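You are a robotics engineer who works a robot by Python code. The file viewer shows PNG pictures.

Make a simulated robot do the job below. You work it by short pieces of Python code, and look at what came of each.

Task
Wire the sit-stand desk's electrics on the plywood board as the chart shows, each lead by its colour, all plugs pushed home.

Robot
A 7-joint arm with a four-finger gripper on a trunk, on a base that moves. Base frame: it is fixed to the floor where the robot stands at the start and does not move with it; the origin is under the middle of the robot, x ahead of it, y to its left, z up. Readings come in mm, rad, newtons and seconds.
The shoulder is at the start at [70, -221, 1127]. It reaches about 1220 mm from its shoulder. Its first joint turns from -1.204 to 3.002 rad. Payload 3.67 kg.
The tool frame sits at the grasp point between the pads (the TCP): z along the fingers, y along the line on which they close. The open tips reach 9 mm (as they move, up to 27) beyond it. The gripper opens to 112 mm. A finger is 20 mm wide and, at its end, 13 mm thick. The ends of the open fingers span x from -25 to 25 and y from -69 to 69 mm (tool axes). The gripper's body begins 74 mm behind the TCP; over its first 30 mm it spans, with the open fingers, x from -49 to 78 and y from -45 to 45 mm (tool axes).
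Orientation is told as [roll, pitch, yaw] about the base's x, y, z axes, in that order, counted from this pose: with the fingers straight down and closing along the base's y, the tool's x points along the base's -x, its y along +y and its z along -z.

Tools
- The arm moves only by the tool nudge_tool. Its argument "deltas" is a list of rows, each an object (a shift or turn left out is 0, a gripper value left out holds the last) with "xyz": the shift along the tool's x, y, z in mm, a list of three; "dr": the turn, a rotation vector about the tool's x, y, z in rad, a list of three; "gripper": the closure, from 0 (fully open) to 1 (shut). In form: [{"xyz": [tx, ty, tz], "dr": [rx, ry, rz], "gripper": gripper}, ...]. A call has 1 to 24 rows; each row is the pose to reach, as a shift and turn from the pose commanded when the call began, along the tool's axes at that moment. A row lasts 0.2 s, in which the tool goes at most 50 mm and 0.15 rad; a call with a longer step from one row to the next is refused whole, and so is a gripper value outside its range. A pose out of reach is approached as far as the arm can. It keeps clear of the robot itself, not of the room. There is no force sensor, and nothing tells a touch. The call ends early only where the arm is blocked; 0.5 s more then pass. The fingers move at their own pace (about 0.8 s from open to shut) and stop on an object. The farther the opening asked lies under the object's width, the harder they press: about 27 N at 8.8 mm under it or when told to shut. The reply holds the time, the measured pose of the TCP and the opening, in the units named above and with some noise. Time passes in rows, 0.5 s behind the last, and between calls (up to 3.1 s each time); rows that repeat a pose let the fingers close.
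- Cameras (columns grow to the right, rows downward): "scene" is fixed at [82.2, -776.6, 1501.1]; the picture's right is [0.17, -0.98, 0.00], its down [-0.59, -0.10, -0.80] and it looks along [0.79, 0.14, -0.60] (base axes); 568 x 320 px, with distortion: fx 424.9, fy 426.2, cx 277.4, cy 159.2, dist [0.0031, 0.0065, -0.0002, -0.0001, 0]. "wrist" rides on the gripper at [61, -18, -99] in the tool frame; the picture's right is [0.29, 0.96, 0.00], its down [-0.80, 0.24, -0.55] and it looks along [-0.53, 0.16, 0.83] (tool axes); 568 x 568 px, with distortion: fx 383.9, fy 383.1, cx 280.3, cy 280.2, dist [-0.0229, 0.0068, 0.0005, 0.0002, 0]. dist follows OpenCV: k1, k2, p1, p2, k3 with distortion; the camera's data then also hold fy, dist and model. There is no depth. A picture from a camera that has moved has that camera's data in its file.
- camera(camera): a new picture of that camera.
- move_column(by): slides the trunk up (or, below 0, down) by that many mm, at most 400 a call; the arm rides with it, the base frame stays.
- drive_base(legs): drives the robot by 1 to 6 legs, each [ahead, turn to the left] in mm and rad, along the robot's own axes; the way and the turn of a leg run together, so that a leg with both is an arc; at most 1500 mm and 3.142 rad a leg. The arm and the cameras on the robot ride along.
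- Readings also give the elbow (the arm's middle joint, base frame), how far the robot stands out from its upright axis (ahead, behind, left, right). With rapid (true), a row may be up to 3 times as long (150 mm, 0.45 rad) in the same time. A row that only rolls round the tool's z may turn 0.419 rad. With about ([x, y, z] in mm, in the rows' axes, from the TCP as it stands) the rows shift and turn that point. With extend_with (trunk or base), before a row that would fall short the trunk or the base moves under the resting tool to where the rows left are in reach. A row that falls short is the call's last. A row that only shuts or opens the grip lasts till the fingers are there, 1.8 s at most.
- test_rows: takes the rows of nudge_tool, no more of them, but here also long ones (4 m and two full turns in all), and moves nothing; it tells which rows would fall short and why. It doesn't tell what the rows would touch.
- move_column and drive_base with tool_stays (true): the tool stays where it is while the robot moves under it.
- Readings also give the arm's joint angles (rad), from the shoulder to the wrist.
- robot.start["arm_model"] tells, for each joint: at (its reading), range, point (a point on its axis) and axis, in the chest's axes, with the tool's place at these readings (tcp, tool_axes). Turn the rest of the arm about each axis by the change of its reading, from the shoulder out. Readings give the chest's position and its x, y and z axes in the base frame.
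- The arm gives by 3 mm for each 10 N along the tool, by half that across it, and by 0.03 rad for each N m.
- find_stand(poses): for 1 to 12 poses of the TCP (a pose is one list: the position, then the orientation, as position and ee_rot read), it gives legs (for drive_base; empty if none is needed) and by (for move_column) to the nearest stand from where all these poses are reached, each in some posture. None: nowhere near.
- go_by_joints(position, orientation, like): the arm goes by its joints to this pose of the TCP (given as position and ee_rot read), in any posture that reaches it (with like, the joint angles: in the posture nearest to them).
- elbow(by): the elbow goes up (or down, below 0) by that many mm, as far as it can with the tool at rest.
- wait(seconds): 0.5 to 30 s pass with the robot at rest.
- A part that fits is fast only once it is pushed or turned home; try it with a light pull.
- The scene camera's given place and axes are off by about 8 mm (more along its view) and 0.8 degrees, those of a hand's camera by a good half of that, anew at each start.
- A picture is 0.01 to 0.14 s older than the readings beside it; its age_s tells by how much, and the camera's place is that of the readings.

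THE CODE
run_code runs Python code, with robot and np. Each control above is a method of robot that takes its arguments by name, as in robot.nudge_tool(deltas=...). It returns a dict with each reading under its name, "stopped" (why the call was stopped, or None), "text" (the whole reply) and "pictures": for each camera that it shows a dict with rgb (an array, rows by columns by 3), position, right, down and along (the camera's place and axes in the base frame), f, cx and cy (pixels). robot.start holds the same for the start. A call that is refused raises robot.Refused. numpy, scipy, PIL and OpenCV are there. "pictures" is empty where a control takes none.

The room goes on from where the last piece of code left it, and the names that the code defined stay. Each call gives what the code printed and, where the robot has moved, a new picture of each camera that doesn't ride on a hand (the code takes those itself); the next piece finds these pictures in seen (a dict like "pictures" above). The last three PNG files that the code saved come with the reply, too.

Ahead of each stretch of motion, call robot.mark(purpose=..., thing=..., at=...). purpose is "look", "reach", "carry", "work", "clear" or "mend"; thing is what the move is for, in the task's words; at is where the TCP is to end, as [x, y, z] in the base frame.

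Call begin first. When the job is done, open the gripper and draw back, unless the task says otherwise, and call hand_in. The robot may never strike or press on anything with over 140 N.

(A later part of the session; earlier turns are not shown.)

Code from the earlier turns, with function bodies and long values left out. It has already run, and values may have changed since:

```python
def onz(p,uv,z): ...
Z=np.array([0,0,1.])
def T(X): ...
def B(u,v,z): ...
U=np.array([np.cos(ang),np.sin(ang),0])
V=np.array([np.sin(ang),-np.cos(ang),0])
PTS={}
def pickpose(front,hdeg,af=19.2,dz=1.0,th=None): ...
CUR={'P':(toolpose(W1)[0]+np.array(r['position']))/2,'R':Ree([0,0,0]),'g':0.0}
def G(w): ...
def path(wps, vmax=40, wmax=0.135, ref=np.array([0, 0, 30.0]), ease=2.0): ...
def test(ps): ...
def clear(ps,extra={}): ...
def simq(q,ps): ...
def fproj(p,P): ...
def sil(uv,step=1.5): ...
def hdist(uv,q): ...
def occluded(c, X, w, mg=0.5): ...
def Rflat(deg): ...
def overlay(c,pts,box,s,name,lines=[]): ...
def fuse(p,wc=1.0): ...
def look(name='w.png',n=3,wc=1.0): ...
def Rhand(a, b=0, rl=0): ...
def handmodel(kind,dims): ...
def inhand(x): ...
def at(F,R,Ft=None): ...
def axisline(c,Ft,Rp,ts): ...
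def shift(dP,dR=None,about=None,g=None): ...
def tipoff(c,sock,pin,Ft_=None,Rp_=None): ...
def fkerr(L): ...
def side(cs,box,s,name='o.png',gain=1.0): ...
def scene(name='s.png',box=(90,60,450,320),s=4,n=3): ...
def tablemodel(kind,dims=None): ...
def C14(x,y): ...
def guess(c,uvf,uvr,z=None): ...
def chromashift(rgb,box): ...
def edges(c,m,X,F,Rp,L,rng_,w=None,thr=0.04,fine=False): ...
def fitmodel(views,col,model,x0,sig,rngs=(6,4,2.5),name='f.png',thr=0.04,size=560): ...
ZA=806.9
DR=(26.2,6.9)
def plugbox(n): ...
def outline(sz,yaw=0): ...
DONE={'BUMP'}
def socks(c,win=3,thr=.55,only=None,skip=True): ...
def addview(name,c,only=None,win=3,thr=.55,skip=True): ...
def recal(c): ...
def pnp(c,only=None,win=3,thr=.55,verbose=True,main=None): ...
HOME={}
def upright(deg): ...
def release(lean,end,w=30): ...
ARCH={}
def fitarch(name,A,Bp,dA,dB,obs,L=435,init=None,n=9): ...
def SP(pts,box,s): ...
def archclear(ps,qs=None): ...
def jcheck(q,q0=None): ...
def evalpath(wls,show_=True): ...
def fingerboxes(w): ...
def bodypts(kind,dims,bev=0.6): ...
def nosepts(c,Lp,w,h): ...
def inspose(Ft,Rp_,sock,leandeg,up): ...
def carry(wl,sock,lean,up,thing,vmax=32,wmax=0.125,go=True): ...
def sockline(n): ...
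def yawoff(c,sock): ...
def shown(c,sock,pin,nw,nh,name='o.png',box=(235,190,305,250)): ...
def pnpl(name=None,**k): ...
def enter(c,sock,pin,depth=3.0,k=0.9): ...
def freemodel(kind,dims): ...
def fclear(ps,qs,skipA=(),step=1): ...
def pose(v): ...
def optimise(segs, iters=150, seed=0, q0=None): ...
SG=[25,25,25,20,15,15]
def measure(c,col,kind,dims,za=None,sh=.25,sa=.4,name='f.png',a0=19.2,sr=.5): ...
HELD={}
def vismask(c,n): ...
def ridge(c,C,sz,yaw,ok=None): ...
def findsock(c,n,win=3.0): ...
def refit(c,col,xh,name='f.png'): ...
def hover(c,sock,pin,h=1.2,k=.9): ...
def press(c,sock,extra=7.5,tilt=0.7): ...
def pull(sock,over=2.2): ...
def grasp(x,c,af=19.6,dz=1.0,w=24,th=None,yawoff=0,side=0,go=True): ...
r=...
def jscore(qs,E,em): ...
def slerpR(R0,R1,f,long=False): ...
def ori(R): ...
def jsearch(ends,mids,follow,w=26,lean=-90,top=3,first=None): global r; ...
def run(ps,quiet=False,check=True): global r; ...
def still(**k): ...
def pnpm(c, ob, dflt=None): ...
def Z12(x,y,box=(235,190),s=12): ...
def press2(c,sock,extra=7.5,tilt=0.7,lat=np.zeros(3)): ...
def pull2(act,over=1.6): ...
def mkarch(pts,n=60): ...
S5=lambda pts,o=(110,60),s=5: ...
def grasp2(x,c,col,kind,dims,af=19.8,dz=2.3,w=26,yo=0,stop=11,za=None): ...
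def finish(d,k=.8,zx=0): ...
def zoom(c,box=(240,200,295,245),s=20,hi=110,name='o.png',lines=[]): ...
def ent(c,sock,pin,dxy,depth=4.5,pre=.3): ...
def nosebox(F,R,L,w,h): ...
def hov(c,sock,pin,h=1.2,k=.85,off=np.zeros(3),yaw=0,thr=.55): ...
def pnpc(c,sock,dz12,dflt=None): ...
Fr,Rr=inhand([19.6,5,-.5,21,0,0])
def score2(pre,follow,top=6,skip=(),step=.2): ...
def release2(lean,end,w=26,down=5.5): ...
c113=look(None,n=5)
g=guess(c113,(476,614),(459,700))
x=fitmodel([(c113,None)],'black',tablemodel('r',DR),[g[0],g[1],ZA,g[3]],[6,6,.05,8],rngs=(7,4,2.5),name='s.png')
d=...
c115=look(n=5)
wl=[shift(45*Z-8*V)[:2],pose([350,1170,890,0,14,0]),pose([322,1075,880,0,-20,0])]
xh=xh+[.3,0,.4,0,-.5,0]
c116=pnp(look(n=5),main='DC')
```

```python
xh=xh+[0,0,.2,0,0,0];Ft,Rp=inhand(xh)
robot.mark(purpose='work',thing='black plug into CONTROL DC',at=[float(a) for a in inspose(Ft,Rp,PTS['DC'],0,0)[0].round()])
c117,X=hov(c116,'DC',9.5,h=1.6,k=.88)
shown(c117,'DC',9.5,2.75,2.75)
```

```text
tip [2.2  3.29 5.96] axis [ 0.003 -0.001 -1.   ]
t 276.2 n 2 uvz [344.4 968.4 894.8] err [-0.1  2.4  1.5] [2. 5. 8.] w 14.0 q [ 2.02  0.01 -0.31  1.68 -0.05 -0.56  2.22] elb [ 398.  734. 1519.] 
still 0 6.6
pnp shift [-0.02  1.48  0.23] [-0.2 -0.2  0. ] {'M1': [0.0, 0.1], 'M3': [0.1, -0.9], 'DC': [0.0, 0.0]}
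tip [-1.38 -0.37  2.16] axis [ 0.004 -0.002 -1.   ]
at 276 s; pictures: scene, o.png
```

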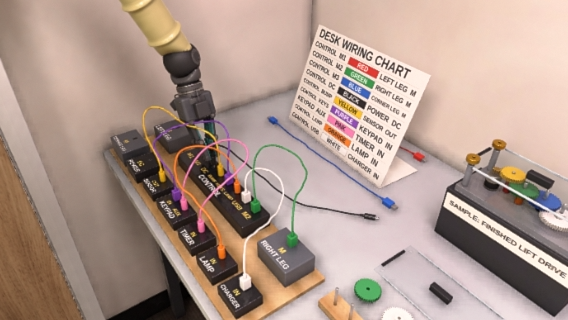

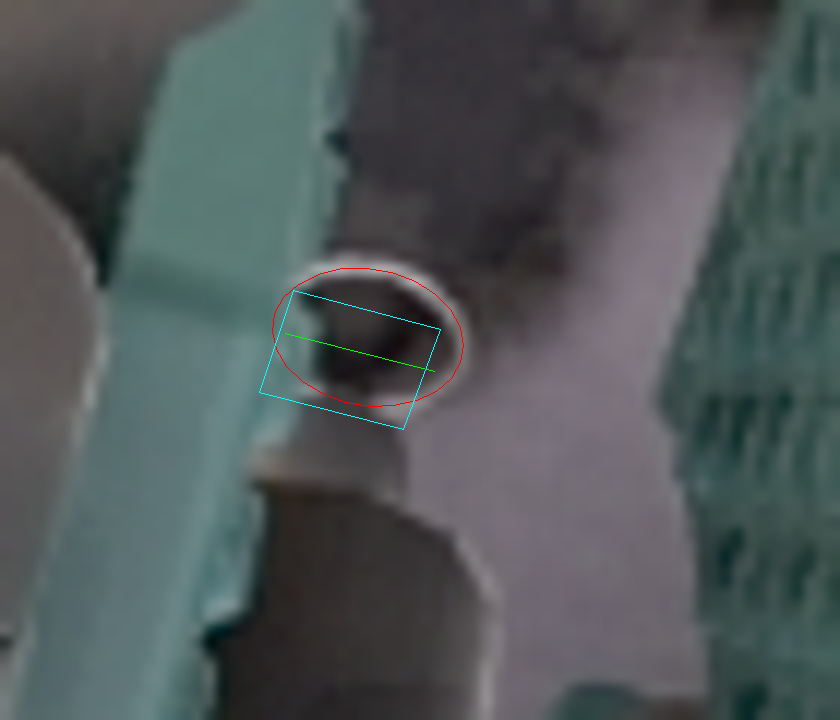

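```python
c118,X=ent(c117,'DC',9.5,0.9*U+0.3*V,depth=4.5)
side([c117,c118],(235,180,315,280),8,gain=1.6)
```

```text
tip [-1.38 -0.37  2.16] axis [ 0.004 -0.002 -1.   ]
t 277.4 n 4 uvz [346.6 968.1 890.4] err [1.2 1.7 3.8] [-1. -1.  6.] w 14.0 q [ 2.01  0.   -0.31  1.67 -0.05 -0.56  2.22] elb [ 399.  729. 1516.] 
still 4 2.5
pnp shift [-0.56  0.39  0.18] [-0.1 -0.1 -0.1] {'M1': [0.0, 0.1]}
tip [-0.08 -0.   -1.36] axis [-0.001  0.001 -1.   ]
at 277 s; pictures: scene, o.png
```

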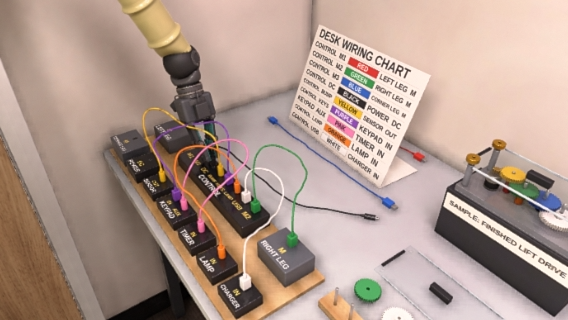

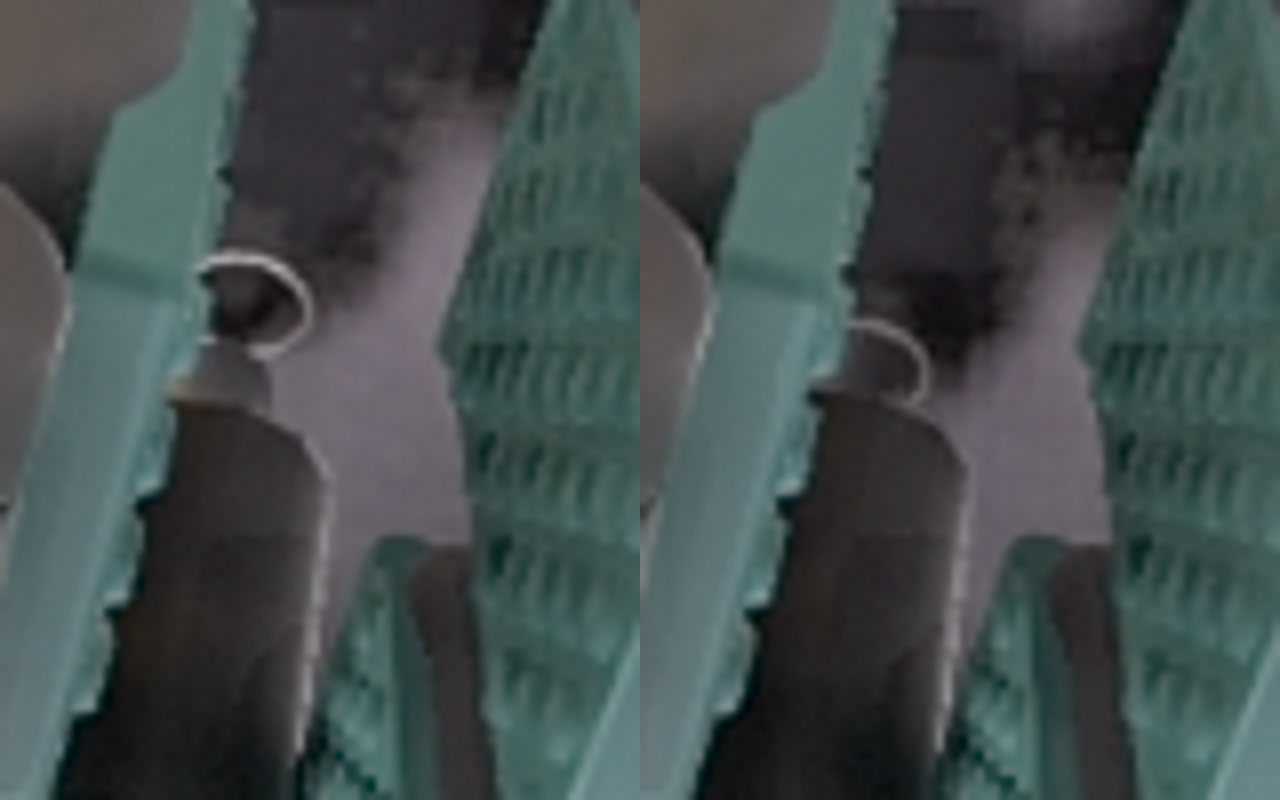

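```python
press2(c118,'DC',extra=8.3,tilt=1.3,lat=0.8*U)
still();c119=pnpl(thr=.5);tipoff(c119,'DC',0);clear([(c119['Pt'],c119['Rt'],G(14))])
side([c118,c119],(225,140,335,320),6,gain=1.8)
```

```text
tip [-0.07 -0.01  8.14] axis [-0.001  0.001 -1.   ]
t 278.2 n 4 uvz [346.  968.7 883. ] err [0.5 2.4 8.1] [ -2. -17.   7.] w 14.0 q [ 2.    0.01 -0.31  1.66 -0.04 -0.56  2.22] elb [ 401.  736. 1509.] 
still 4 5.4
pnp shift [-0.26  1.18  0.12] [-0.2  0.  -0.2] {'M1': [0.1, 0.0]}
tip [-0.08  0.29  0.42] axis [ 0.006  0.003 -1.   ]
rows 1 clear {'board': (37.0, 0), 'ctl': (1.9, 0), 'pBUMP': (27.3, 0)}
at 278 s; pictures: scene, o.png
```

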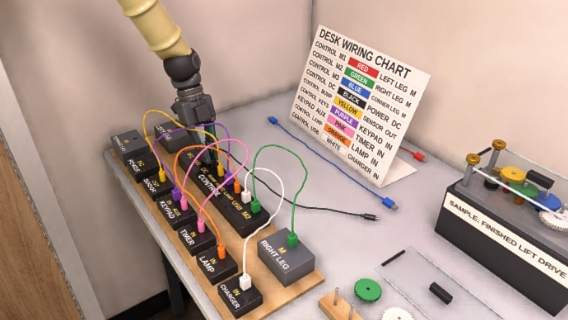

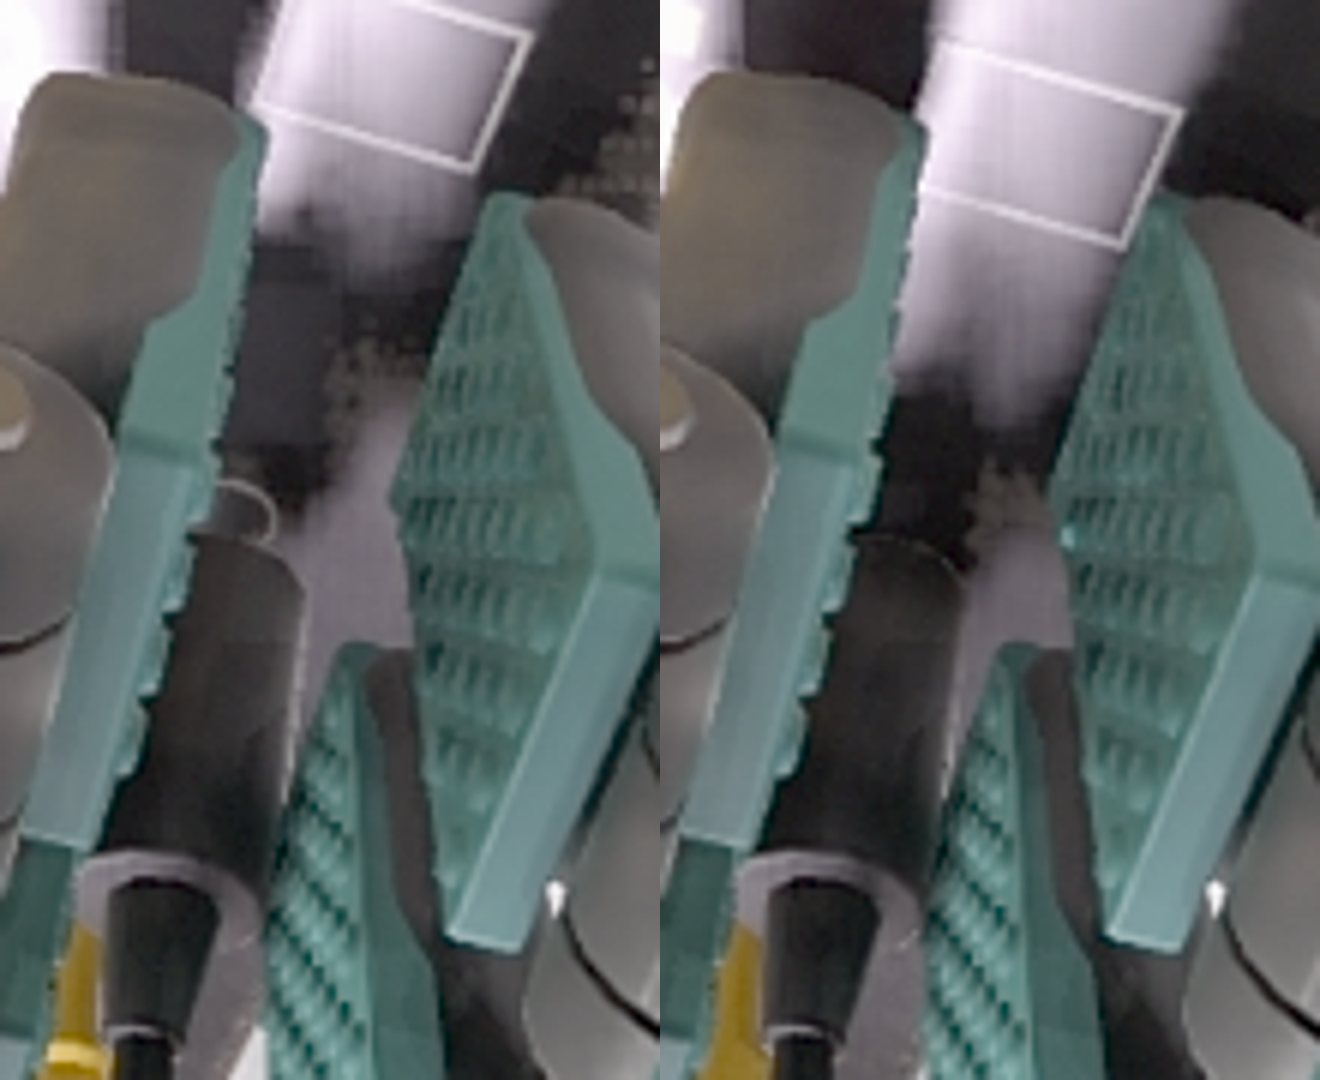

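```python
run([shift(-2.4*Z,upright(.35),Ft)]);HOME['tilt']+=.35
still();c120=pnpl(thr=.5);tipoff(c120,'DC',0);clear([(c120['Pt'],c120['Rt'],G(14))])
side([c119,c120],(225,140,335,320),6,gain=1.8)
```

```text
t 278.9 n 1 uvz [346.1 968.4 882.9] err [ 0.9  2.1 10.2] [ -9. -24.   5.] w 14.0 q [ 2.    0.01 -0.31  1.67 -0.04 -0.55  2.22] elb [ 401.  733. 1511.] 
still 2 5.8
pnp shift [-0.18  0.73 -0.45] [-0.1  0.1 -0.2] {'M1': [0.0, 0.2], 'M3': [0.1, -0.4]}
tip [0.21 0.21 0.09] axis [ 0.006  0.009 -1.   ]
rows 1 clear {'board': (36.7, 0), 'ctl': (1.6, 0), 'pBUMP': (27.6, 0)}
at 279 s; pictures: scene, o.png
```

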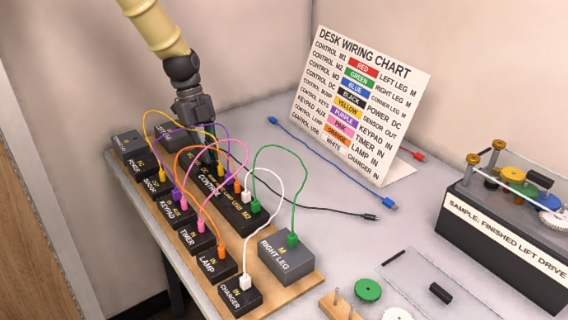

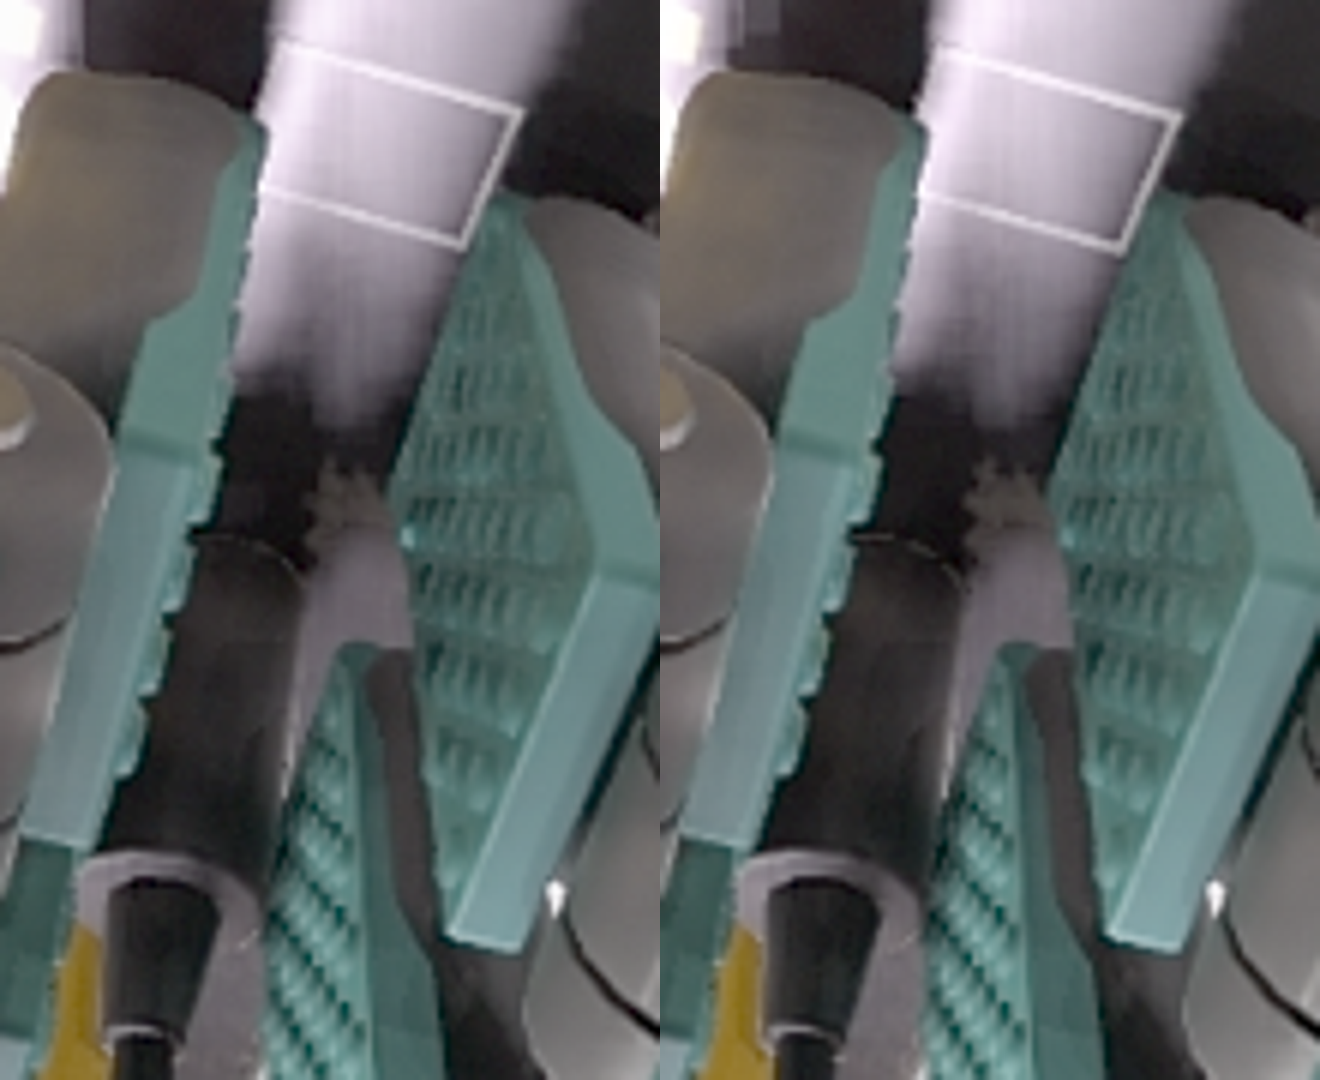

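```python
pull2(r['position'][2],1.4)
still();c121=pnpl(thr=.5);tipoff(c121,'DC',0)
side([c120,c121],(225,140,335,260),6,gain=1.8)
p=scene('s.png',(110,80,410,260),5,n=8)
g=[T(onz(p,uv,807)) for uv in [(376,218),(364,215)]];print(np.round(g))
xb=fitmodel([(p,None)],'black',tablemodel('r',DR),[g[0][0],g[0][1],ZA,160],[5,5,.05,8],rngs=(3,2.5))
```

```text
t 279.6 n 2 uvz [346.3 968.8 882.9] err [ 0.9  2.4 -0.6] [3. 5. 6.] w 14.0 q [ 2.    0.01 -0.31  1.67 -0.04 -0.56  2.22] elb [ 400.  734. 1511.] 
still 5 3.2
pnp shift [-0.49  0.62 -0.43] [-0.1  0.1 -0.1] {'M1': [-0.0, 0.3], 'M3': [0.1, -0.4]}
tip [0.49 0.18 0.3 ] axis [ 0.007 -0.002 -1.   ]
[[ -29. 1203.  807.]
 [  -6. 1188.  807.]]
fit [ -27.13 1200.66  806.9   148.44] n [19] med px 0.13
at 280 s; pictures: scene, o.png, s.png, f.png
```

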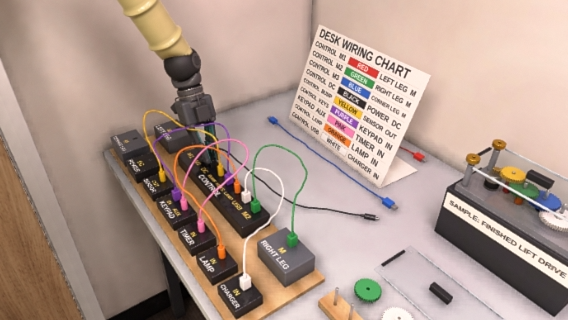

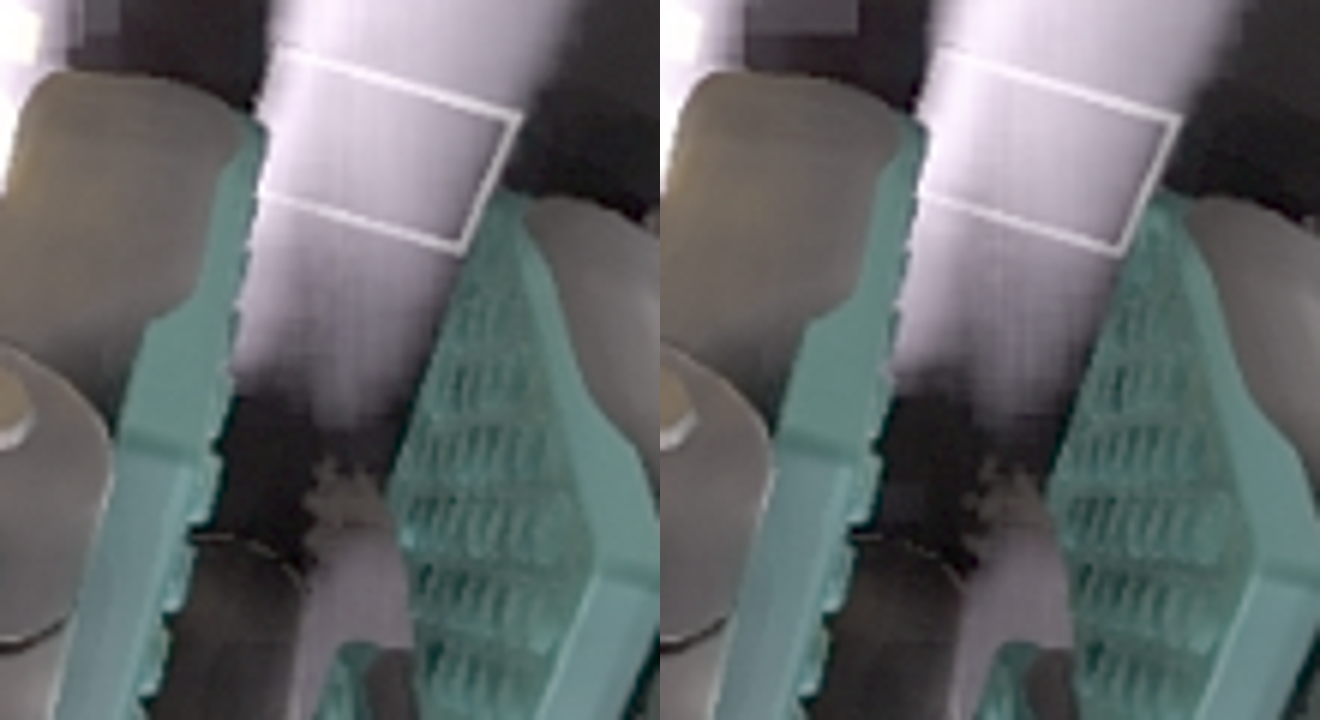

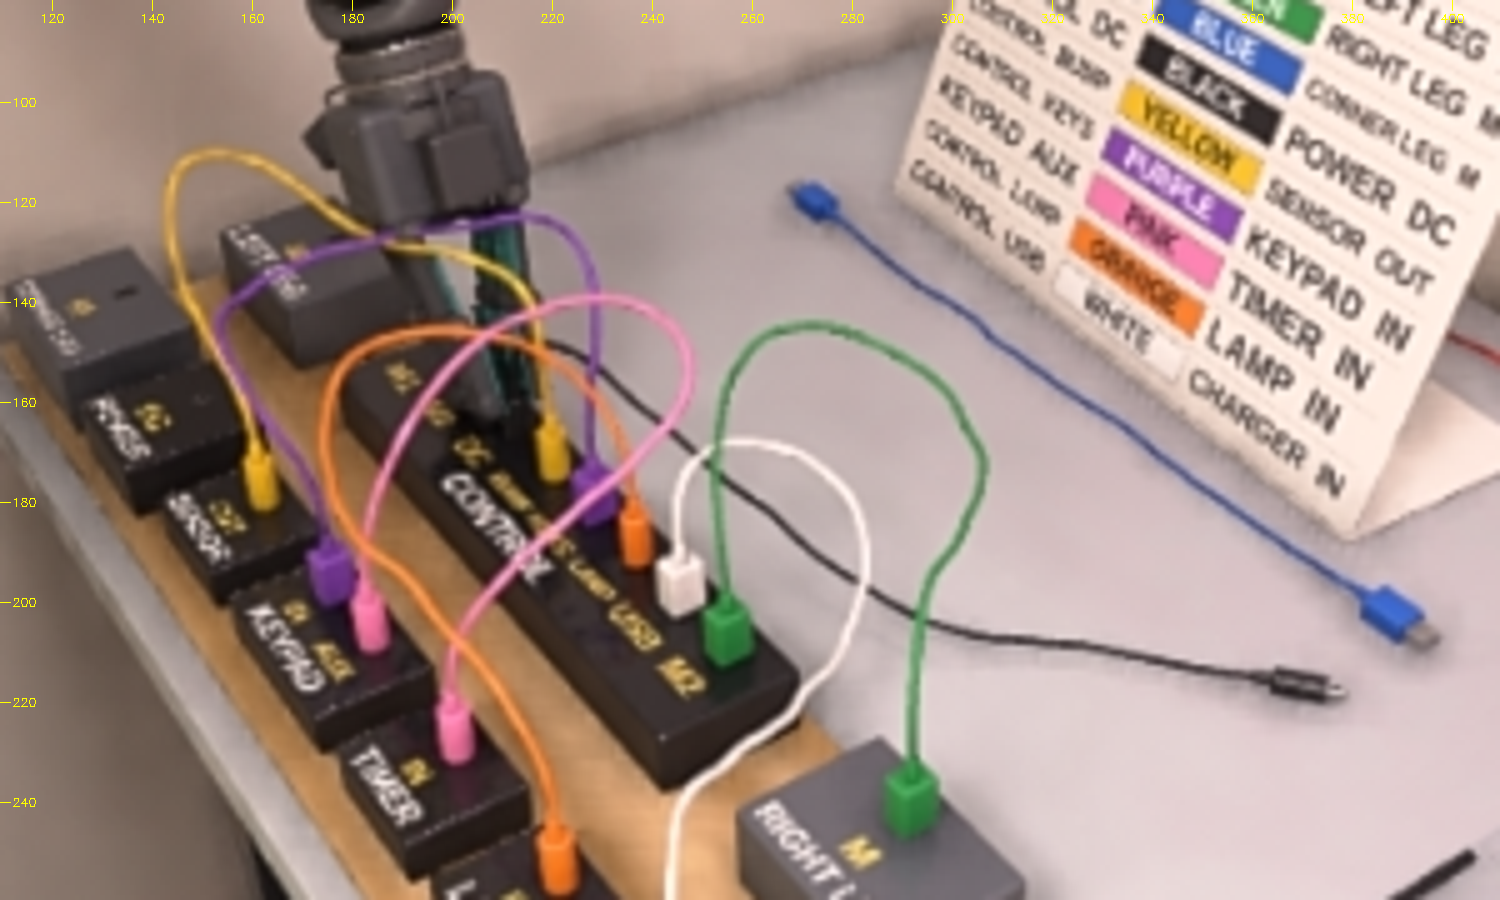

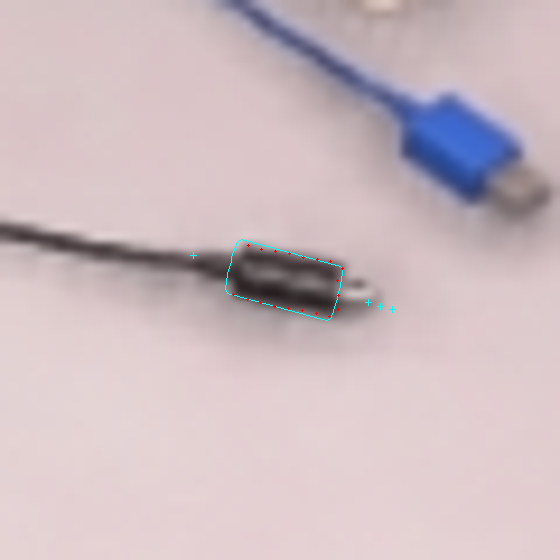

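```python
DONE.add('DC');plugbox('DC');HELD.clear()
ARCH['black']=mkarch([[319,968,885],[312,975,925],[275,1000,935],[200,1050,870],[120,1100,815],[60,1145,803],[0,1185,807]])
P0,R0=CUR['P'].copy()-3.5*Z,CUR['R'].copy()
PgR,RgR=pickpose(B(-27,1201,0),146.5,af=19.6,dz=.8)
PiP,RiP=inspose(Fr,Rr,PTS['POWER'],-100,15)
best=[]
for sd,vs in enumerate([[[340,1065,945,15,-10,0],[190,1180,985,90,10,0],[40,1185,930,140,48,0]],[[340,1065,945,15,-10,15],[190,1180,985,90,10,20],[40,1185,930,140,48,0]],[[340,1065,945,15,-20,-10],[190,1180,985,90,-10,-15],[40,1185,930,140,40,-10]]]):
    segs=[dict(start=[(P0+30*Z+18*U,R0,G(22))],via=[(v,SG) for v in vs],end=[(PgR+55*Z,RgR)],trim=(6,3),skip=('yellow','purple')),dict(via=[],end=[(PgR,RgR)],trim=(9,9)),
      dict(start=[(PgR+45*Z+8*V,RgR)],via=[([60,1190,930,138,40,0],SG),([280,1170,990,85,0,0],SG),([470,1080,1010,0,-5,0],SG),([500,920,990,-60,-12,0],SG)],end=[(PiP+38*Z+10*U,RiP),(PiP,RiP)],trim=(4,3),skip=('black',))]
    best.append(optimise(segs,iters=130,seed=sd));evalpath(best[-1][1][:2])
```

```text
score -2.9 [[314.0, 1067.0, 945.0, 15.0, -21.0, 19.0], [136.0, 1157.0, 918.0, 75.0, 18.0, -7.0], [7.0, 1224.0, 911.0, 137.0, 47.0, 3.0], [82.0, 1228.0, 950.0, 138.0, 34.0, 0.0], [325.0, 1208.0, 988.0, 67.0, 8.0, 10.0], [450.0, 1074.0, 1019.0, -9.0, -5.0, -12.0], [483.0, 960.0, 987.0, -60.0, -8.0, 0.0]]
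   rows,mg,j6,dq,elbow u,u,z,(box,arch) [29.0, 0.0, 0.01, 0.26, 181.0, 404.0, 1323.0, (102, 23)]
   rows,mg,j6,dq,elbow u,u,z,(box,arch) [4.0, 0.18, 0.52, 0.03, 356.0, 366.0, 1278.0, None]
   rows,mg,j6,dq,elbow u,u,z,(box,arch) [42.0, 0.18, 0.39, 0.22, -15.0, 359.0, 1285.0, (63, 30)]
rows 31 clear {'table': (0.8, 30), 'ctl': (9.9, 0), 'pBUMP': (32.8, 0), 'pDC': (-4.6, 0)}
arches {'yellow': (-23, 3, 'fingers'), 'purple': (-2, 0, 'block'), 'pink': (-10, 30, 'forearm'), 'orange': (18, 30, 'forearm'), 'white': (0, 30, 'forearm'), 'green': (1, 26, 'forearm'), 'black': (-3, 30, 'wrist')}
margins [0.77 0.4  1.77 0.83 0.96 0.74 0.  ] j6min 0.00 dq 0.27 err 0.000 elbow u 181.0 404.0 zmin 1279.0 end [ 1.53  0.16 -0.68  1.41  1.91  0.55  2.82]
score -1.94 [[340.0, 1065.0, 951.0, -11.0, -6.0, 19.0], [179.0, 1180.0, 985.0, 90.0, 10.0, 23.0], [-28.0, 1185.0, 944.0, 140.0, 48.0, 3.0], [67.0, 1176.0, 927.0, 147.0, 37.0, -17.0], [279.0, 1172.0, 981.0, 87.0, -4.0, -8.0], [475.0, 1067.0, 1008.0, -9.0, 6.0, -6.0], [500.0, 912.0, 980.0, -52.0, -17.0, 0.0]]
   rows,mg,j6,dq,elbow u,u,z,(box,arch) [33.0, 0.02, 0.0, 0.2, 40.0, 404.0, 1365.0, (123, 21)]
   rows,mg,j6,dq,elbow u,u,z,(box,arch) [4.0, 0.12, 0.67, 0.04, 310.0, 317.0, 1315.0, None]
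   rows,mg,j6,dq,elbow u,u,z,(box,arch) [44.0, 0.12, 0.67, 0.21, 58.0, 311.0, 1323.0, (27, 45)]
rows 35 clear {'table': (0.8, 34), 'ctl': (9.9, 0), 'pBUMP': (32.9, 0), 'pDC': (-4.6, 0)}
arches {'yellow': (-24, 3, 'fingers'), 'purple': (-2, 0, 'block'), 'pink': (-7, 34, 'forearm'), 'orange': (27, 34, 'forearm'), 'white': (0, 34, 'forearm'), 'green': (-13, 29, 'wrist'), 'black': (-3, 34, 'wrist')}
margins [0.55 0.4  1.92 0.74 1.16 0.91 0.02] j6min 0.03 dq 0.20 err 0.000 elbow u 38.0 404.0 zmin 1315.0 end [ 1.61  0.27 -0.53  1.41  1.7   0.69  2.88]
score -3.13 [[289.0, 1078.0, 957.0, 28.0, -25.0, -11.0], [198.0, 1127.0, 959.0, 49.0, -16.0, 2.0], [44.0, 1260.0, 940.0, 124.0, 57.0, -2.0], [71.0, 1183.0, 908.0, 144.0, 10.0, -10.0], [281.0, 1172.0, 1010.0, 84.0, 14.0, -24.0], [459.0, 1066.0, 1027.0, -5.0, -1.0, -1.0], [450.0, 915.0, 1025.0, -61.0, 0.0, 14.0]]
   rows,mg,j6,dq,elbow u,u,z,(box,arch) [28.0, 0.0, 0.0, 0.23, 240.0, 408.0, 1342.0, (81, 25)]
   rows,mg,j6,dq,elbow u,u,z,(box,arch) [4.0, 0.15, 0.58, 0.03, 338.0, 347.0, 1295.0, None]
   rows,mg,j6,dq,elbow u,u,z,(box,arch) [46.0, 0.15, 0.51, 0.2, -9.0, 340.0, 1302.0, (72, 29)]
rows 31 clear {'table': (0.8, 30), 'ctl': (9.6, 0), 'pBUMP': (32.8, 0), 'pDC': (-4.6, 0)}
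arches {'yellow': (-24, 3, 'fingers'), 'purple': (-3, 0, 'block'), 'pink': (-9, 30, 'forearm'), 'orange': (21, 30, 'forearm'), 'white': (0, 30, 'forearm'), 'green': (2, 27, 'forearm'), 'black': (-3, 30, 'wrist')}
margins [0.86 0.37 1.83 0.85 1.04 0.99 0.  ] j6min 0.01 dq 0.26 err 0.000 elbow u 240.0 407.0 zmin 1293.0 end [ 1.56  0.2  -0.62  1.41  1.83  0.6   2.85]
at 280 s; pictures: none, as the robot has not moved
```

```python
def rsearch(start,vs,sg,end,n=400,seed=0,skip=(),trim=(4,3),top=4,follow=None,q0=None):
    rg=np.random.default_rng(seed);vs=np.array(vs,float);sg=np.array(sg,float);out=[];q0=np.array(r['joint angles']) if q0 is None else q0
    def ev(v):
        ps=path(start+[pose(a) for a in v]+end,vmax=36);qs,E,em=simq(q0,ps);sc,i=jscore(np.vstack([q0,qs]),E,em);mg=i[0]
        sc+=min(mg,.3)*2-.04*len(ps)-.02*(((v-vs)/sg)**2).sum()
        if sc>-3:
            mb,ma=fclear(ps[trim[0]:len(ps)-trim[1]],qs[trim[0]:len(ps)-trim[1]],skip,2);sc-=max(0,25-mb)/5+max(0,20-ma)/15
        else: mb=ma=-99
        return sc,v,[float(a) for a in i]+[len(ps),round(mb),round(ma)],qs[-1]
    for k in range(n):
        if k<n*.5: v=vs+sg*rg.normal(size=vs.shape)
        else:
            out.sort(key=lambda o:-o[0]);v=out[rg.integers(3)][1]+sg*rg.normal(size=vs.shape)*.35*(rg.random(vs.shape)<.5)
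        out.append(ev(v))
    out.sort(key=lambda o:-o[0])
    for o in out[:top]:print(round(o[0],2),o[1].round().tolist(),o[2],o[3].round(2))
    return out
o4=rsearch([(P0+30*Z+18*U,R0,G(22))],[[340,1065,950,15,-10,0],[190,1180,985,90,10,0],[30,1190,930,140,48,0]],[[20,15,10,20,20,20],[35,20,20,25,25,25],[25,20,12,12,12,15]],[(PgR+55*Z,RgR)],n=500,skip=('yellow','purple'),trim=(6,3))
```

```text
0.0 [[337.0, 1066.0, 957.0, 26.0, 7.0, 14.0], [196.0, 1214.0, 979.0, 113.0, 46.0, 39.0], [30.0, 1191.0, 931.0, 127.0, 53.0, -15.0]] [0.32, 0.06, 0.14, -240.0, 404.0, 1386.0, 31, 105, 33] [1.86 0.9  0.17 1.49 1.   1.38 2.68]
0.0 [[336.0, 1066.0, 957.0, 26.0, 7.0, 15.0], [192.0, 1203.0, 992.0, 120.0, 46.0, 39.0], [30.0, 1194.0, 931.0, 126.0, 53.0, -15.0]] [0.31, 0.05, 0.15, -217.0, 404.0, 1391.0, 31, 104, 35] [1.87 0.88 0.13 1.49 1.03 1.35 2.7 ]
-0.01 [[337.0, 1066.0, 957.0, 26.0, 7.0, 15.0], [192.0, 1214.0, 992.0, 120.0, 46.0, 39.0], [30.0, 1194.0, 931.0, 126.0, 53.0, -15.0]] [0.3, 0.06, 0.15, -211.0, 404.0, 1392.0, 31, 104, 35] [1.87 0.87 0.13 1.49 1.03 1.35 2.7 ]
-0.03 [[337.0, 1066.0, 957.0, 26.0, 13.0, 19.0], [191.0, 1202.0, 992.0, 120.0, 46.0, 39.0], [30.0, 1186.0, 931.0, 126.0, 54.0, -15.0]] [0.32, 0.04, 0.14, -233.0, 404.0, 1383.0, 31, 96, 26] [1.86 0.92 0.19 1.49 0.99 1.39 2.67]
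at 280 s; pictures: none, as the robot has not moved
```

```python
ps=release2(0,[pose(v) for v in o4[1][1]]+[(PgR+55*Z,RgR)],w=22,down=4.5)
qs,E,em=simq(np.array(r['joint angles']),ps);js=jscore(qs,E,em);print(js,len(ps),qs[-1].round(2));clear(ps[4:]);archclear(ps[4:],qs[4:])
t=test(ps)
if js[1][0]>.15 and js[1][2]<.3 and 'every row' in t['text']:
    robot.mark(purpose='reach',thing='black lead, second plug',at=[float(a) for a in PgR.round()])
    run(ps)
    still();c122=look()
    p=scene('s.png',(110,80,360,320),5,n=6)
```

```text
(np.float64(0.8574401567811029), (np.float64(0.31), np.float64(0.06), np.float64(0.14), np.float64(-217.0), np.float64(405.0), np.float64(1391.0))) 33 [1.87 0.88 0.13 1.49 1.03 1.35 2.7 ]
rows 29 clear {'pDC': (26.7, 0)}
arches {'yellow': (-25, 2, 'fingers'), 'purple': (0, 1, 'fingers'), 'pink': (22, 28, 'forearm'), 'orange': (39, 28, 'wrist'), 'white': (13, 28, 'wrist'), 'green': (-10, 28, 'forearm'), 'black': (13, 0, 'fingers')}
every row is in reach
t 284.1 n 17 uvz [ 249.3 1162.5 1029.6] err [0.2 2.3 4.2] [ 2. -2.  9.] w 21.5 q [ 2.5   0.9  -0.17  1.76  0.45  0.06  2.22] elb [ -65.  825. 1557.] 
t 288.4 n 16 uvz [   2.3 1184.8  889.2] err [-0.6  3.5  0.4] [-2.  3.  4.] w 21.5 q [1.87 0.86 0.12 1.49 1.04 1.34 2.7 ] elb [  28.  893. 1396.] 
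still 0 6.5
at 288 s; pictures: scene, w.png, s.png
```

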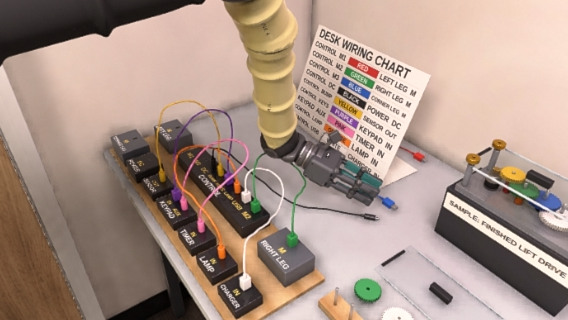

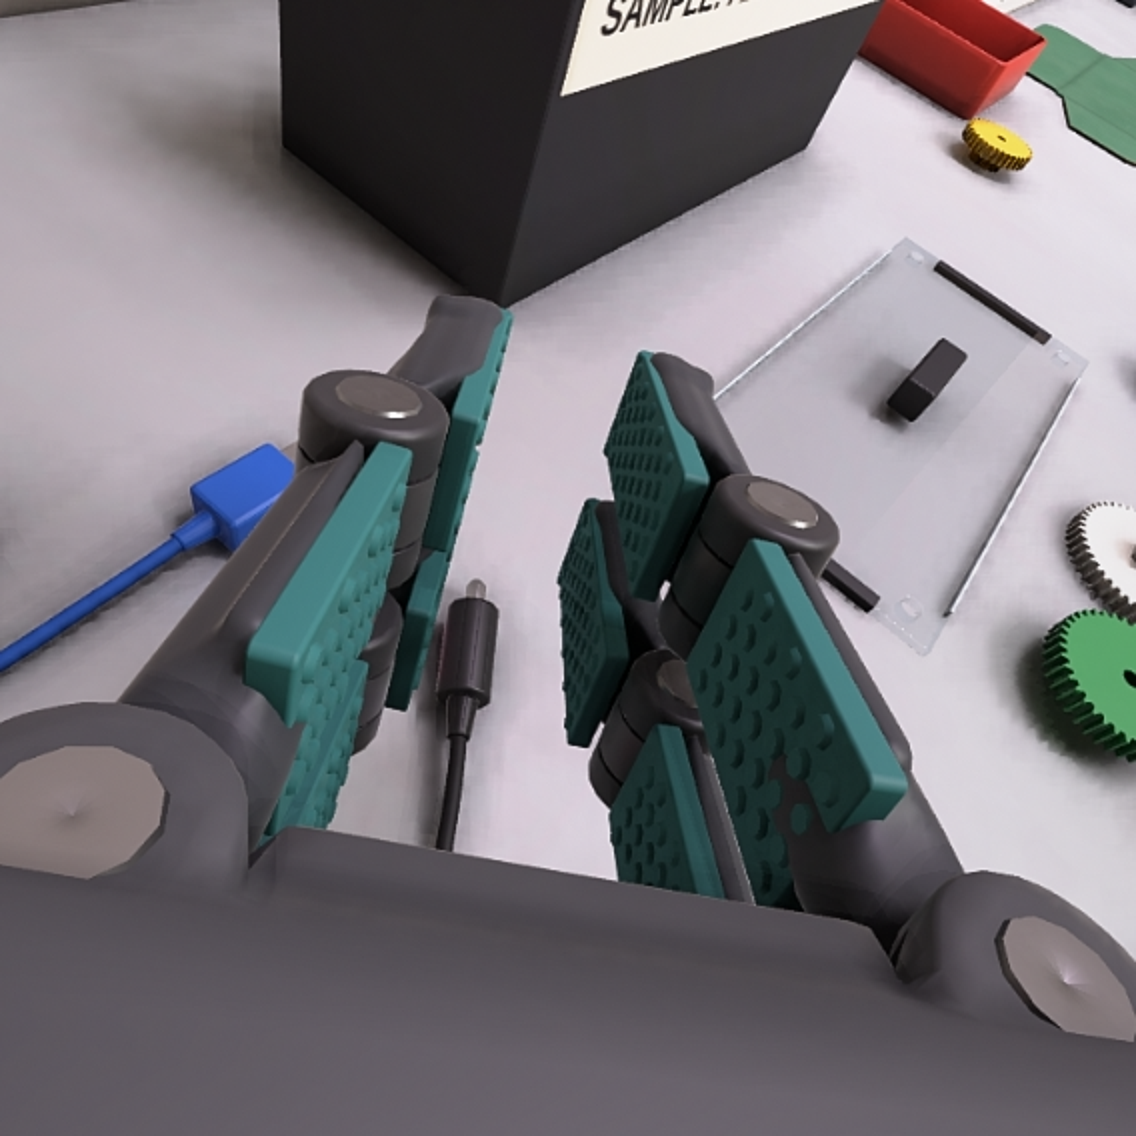

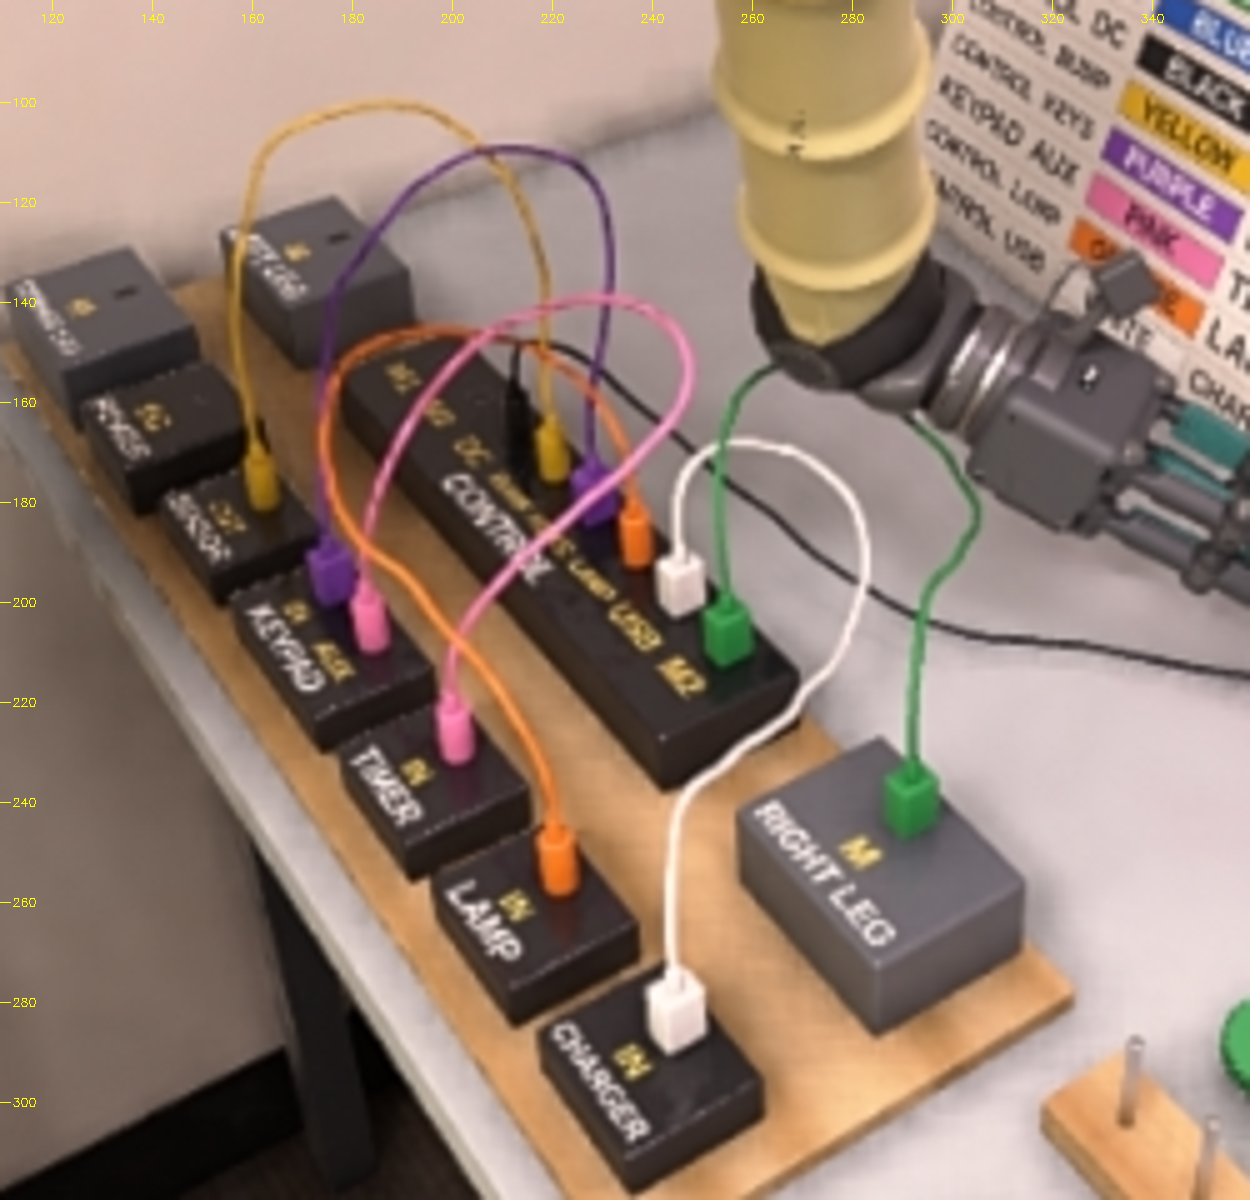

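```python
c122=look(None,n=5)
g=guess(c122,(474,611),(462,698));print(np.round(g,1))
x=fitmodel([(c122,None)],'black',tablemodel('r',DR),[g[0],g[1],ZA,g[3]],[6,6,.05,8],rngs=(7,4,2.5),name='s.png')
if abs(x[0]-g[0])<4 and abs(x[1]-g[1])<3 and abs(x[3]-g[3])<5:
    c123,x2,d=grasp2(x,c122,'black','r',DR,af=20.0,dz=.8,w=22,stop=12.5)
```

```text
[ -24.6 1203.   806.5  143.7]
fit [ -24.56 1203.41  806.9   143.14] n [86] med px 0.17
rows 5 clear {'table': (13.3, 4)}
t 289.8 n 5 uvz [   6.2 1184.   847.8] err [1.8 3.6 1.5] [1. 3. 5.] w 21.5 q [1.78 0.84 0.14 1.46 0.99 1.29 2.74] elb [  44.  897. 1363.] 
still 1 2.2
fit [ -24.96 1203.8   806.88  143.13] n [100] med px 0.23
left to go [ -2.21  -0.39 -13.4 ]
at 290 s; pictures: scene, s.png, f.png
```

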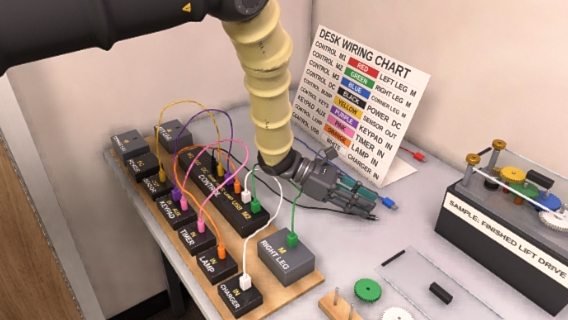

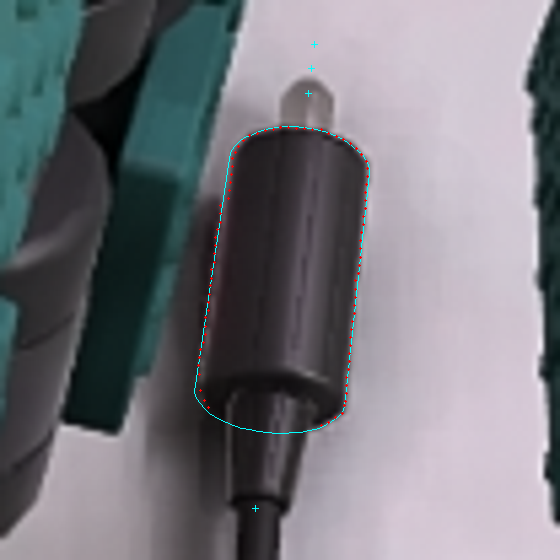

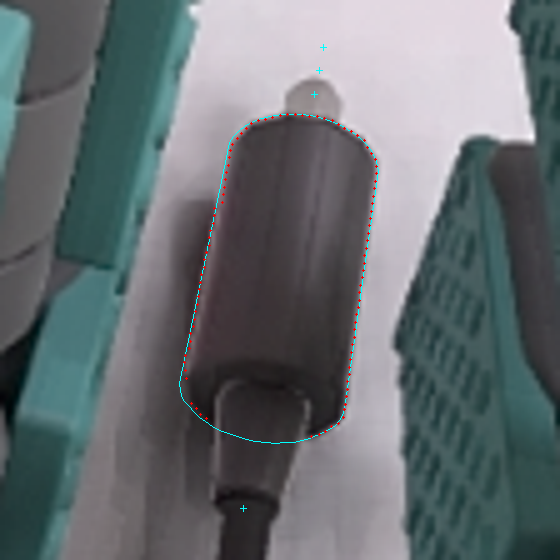

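```python
finish(d,k=.7,zx=-.2)
still();c124=look(n=5); HELD.update(kind='r',dims=DR,nose=(9.5,2.75,2.75)); xh=measure(c124,'black','r',DR); Ft,Rp=inhand(xh)
ARCH['yellow']=mkarch([[279,968,882],[283,970,925],[300,972,965],[335,970,1000],[380,945,1012],[395,900,995],[380,865,955],[360,849,912],[354,845,878]])
for lean in (-100,-125):
    Pi,Ri=inspose(Ft,Rp,PTS['POWER'],lean,15)
    o6=rsearch([shift(45*Z+10*V)[:2]],[[75,1195,930,135,40,0],[290,1180,985,80,0,0],[465,1070,1005,-5,-3,-5],[500,920,985,-65,-12,0]],[[20,15,12,10,12,10],[30,20,15,15,12,12],[20,20,15,15,10,10],[15,20,15,15,10,10]],[(Pi+38*Z+10*U,Ri),(Pi,Ri)],n=120,skip=('black','green','white'),trim=(4,3),top=2)
```

```text
t 291.4 n 4 uvz [   5.1 1182.8  835.9] err [2.3 2.7 2.8] [2. 3. 8.] w 14.0 q [1.75 0.84 0.15 1.44 0.99 1.28 2.75] elb [  48.  900. 1354.] 
still 0 2.1
prior h,a 5.45 21.16
fit [19.71  5.38 -0.91 21.08 -0.01 -0.01] n [58] med px 0.15
0.07 [[82.0, 1185.0, 939.0, 145.0, 33.0, 1.0], [277.0, 1181.0, 993.0, 74.0, -2.0, -8.0], [469.0, 1075.0, 1014.0, -1.0, -2.0, -0.0], [509.0, 916.0, 992.0, -61.0, -13.0, 0.0]] [0.25, 0.98, 0.17, -93.0, 128.0, 1358.0, 42, 29, 49] [ 1.93  0.72  0.59  2.11  1.01  0.98 -0.95]
0.06 [[82.0, 1193.0, 933.0, 145.0, 32.0, 1.0], [276.0, 1181.0, 993.0, 74.0, -2.0, -4.0], [469.0, 1084.0, 1020.0, -1.0, -2.0, -0.0], [509.0, 917.0, 992.0, -61.0, -8.0, -4.0]] [0.25, 0.99, 0.17, -92.0, 110.0, 1358.0, 42, 44, 48] [ 1.92  0.72  0.6   2.11  1.    0.99 -0.95]
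-0.05 [[82.0, 1185.0, 939.0, 145.0, 33.0, 1.0], [277.0, 1181.0, 993.0, 74.0, -2.0, -8.0], [469.0, 1075.0, 1014.0, -1.0, -2.0, -0.0], [509.0, 916.0, 992.0, -61.0, -13.0, 0.0]] [0.25, 0.84, 0.17, -93.0, 127.0, 1358.0, 45, 29, 49] [ 1.94  0.83  0.57  2.14  0.88  0.84 -1.37]
-0.06 [[82.0, 1193.0, 933.0, 145.0, 32.0, 1.0], [276.0, 1181.0, 993.0, 74.0, -2.0, -4.0], [469.0, 1084.0, 1020.0, -1.0, -2.0, -0.0], [509.0, 917.0, 992.0, -61.0, -8.0, -4.0]] [0.25, 0.85, 0.17, -92.0, 93.0, 1358.0, 45, 44, 48] [ 1.94  0.83  0.58  2.14  0.88  0.85 -1.38]
at 291 s; pictures: scene, w.png, f.png
```

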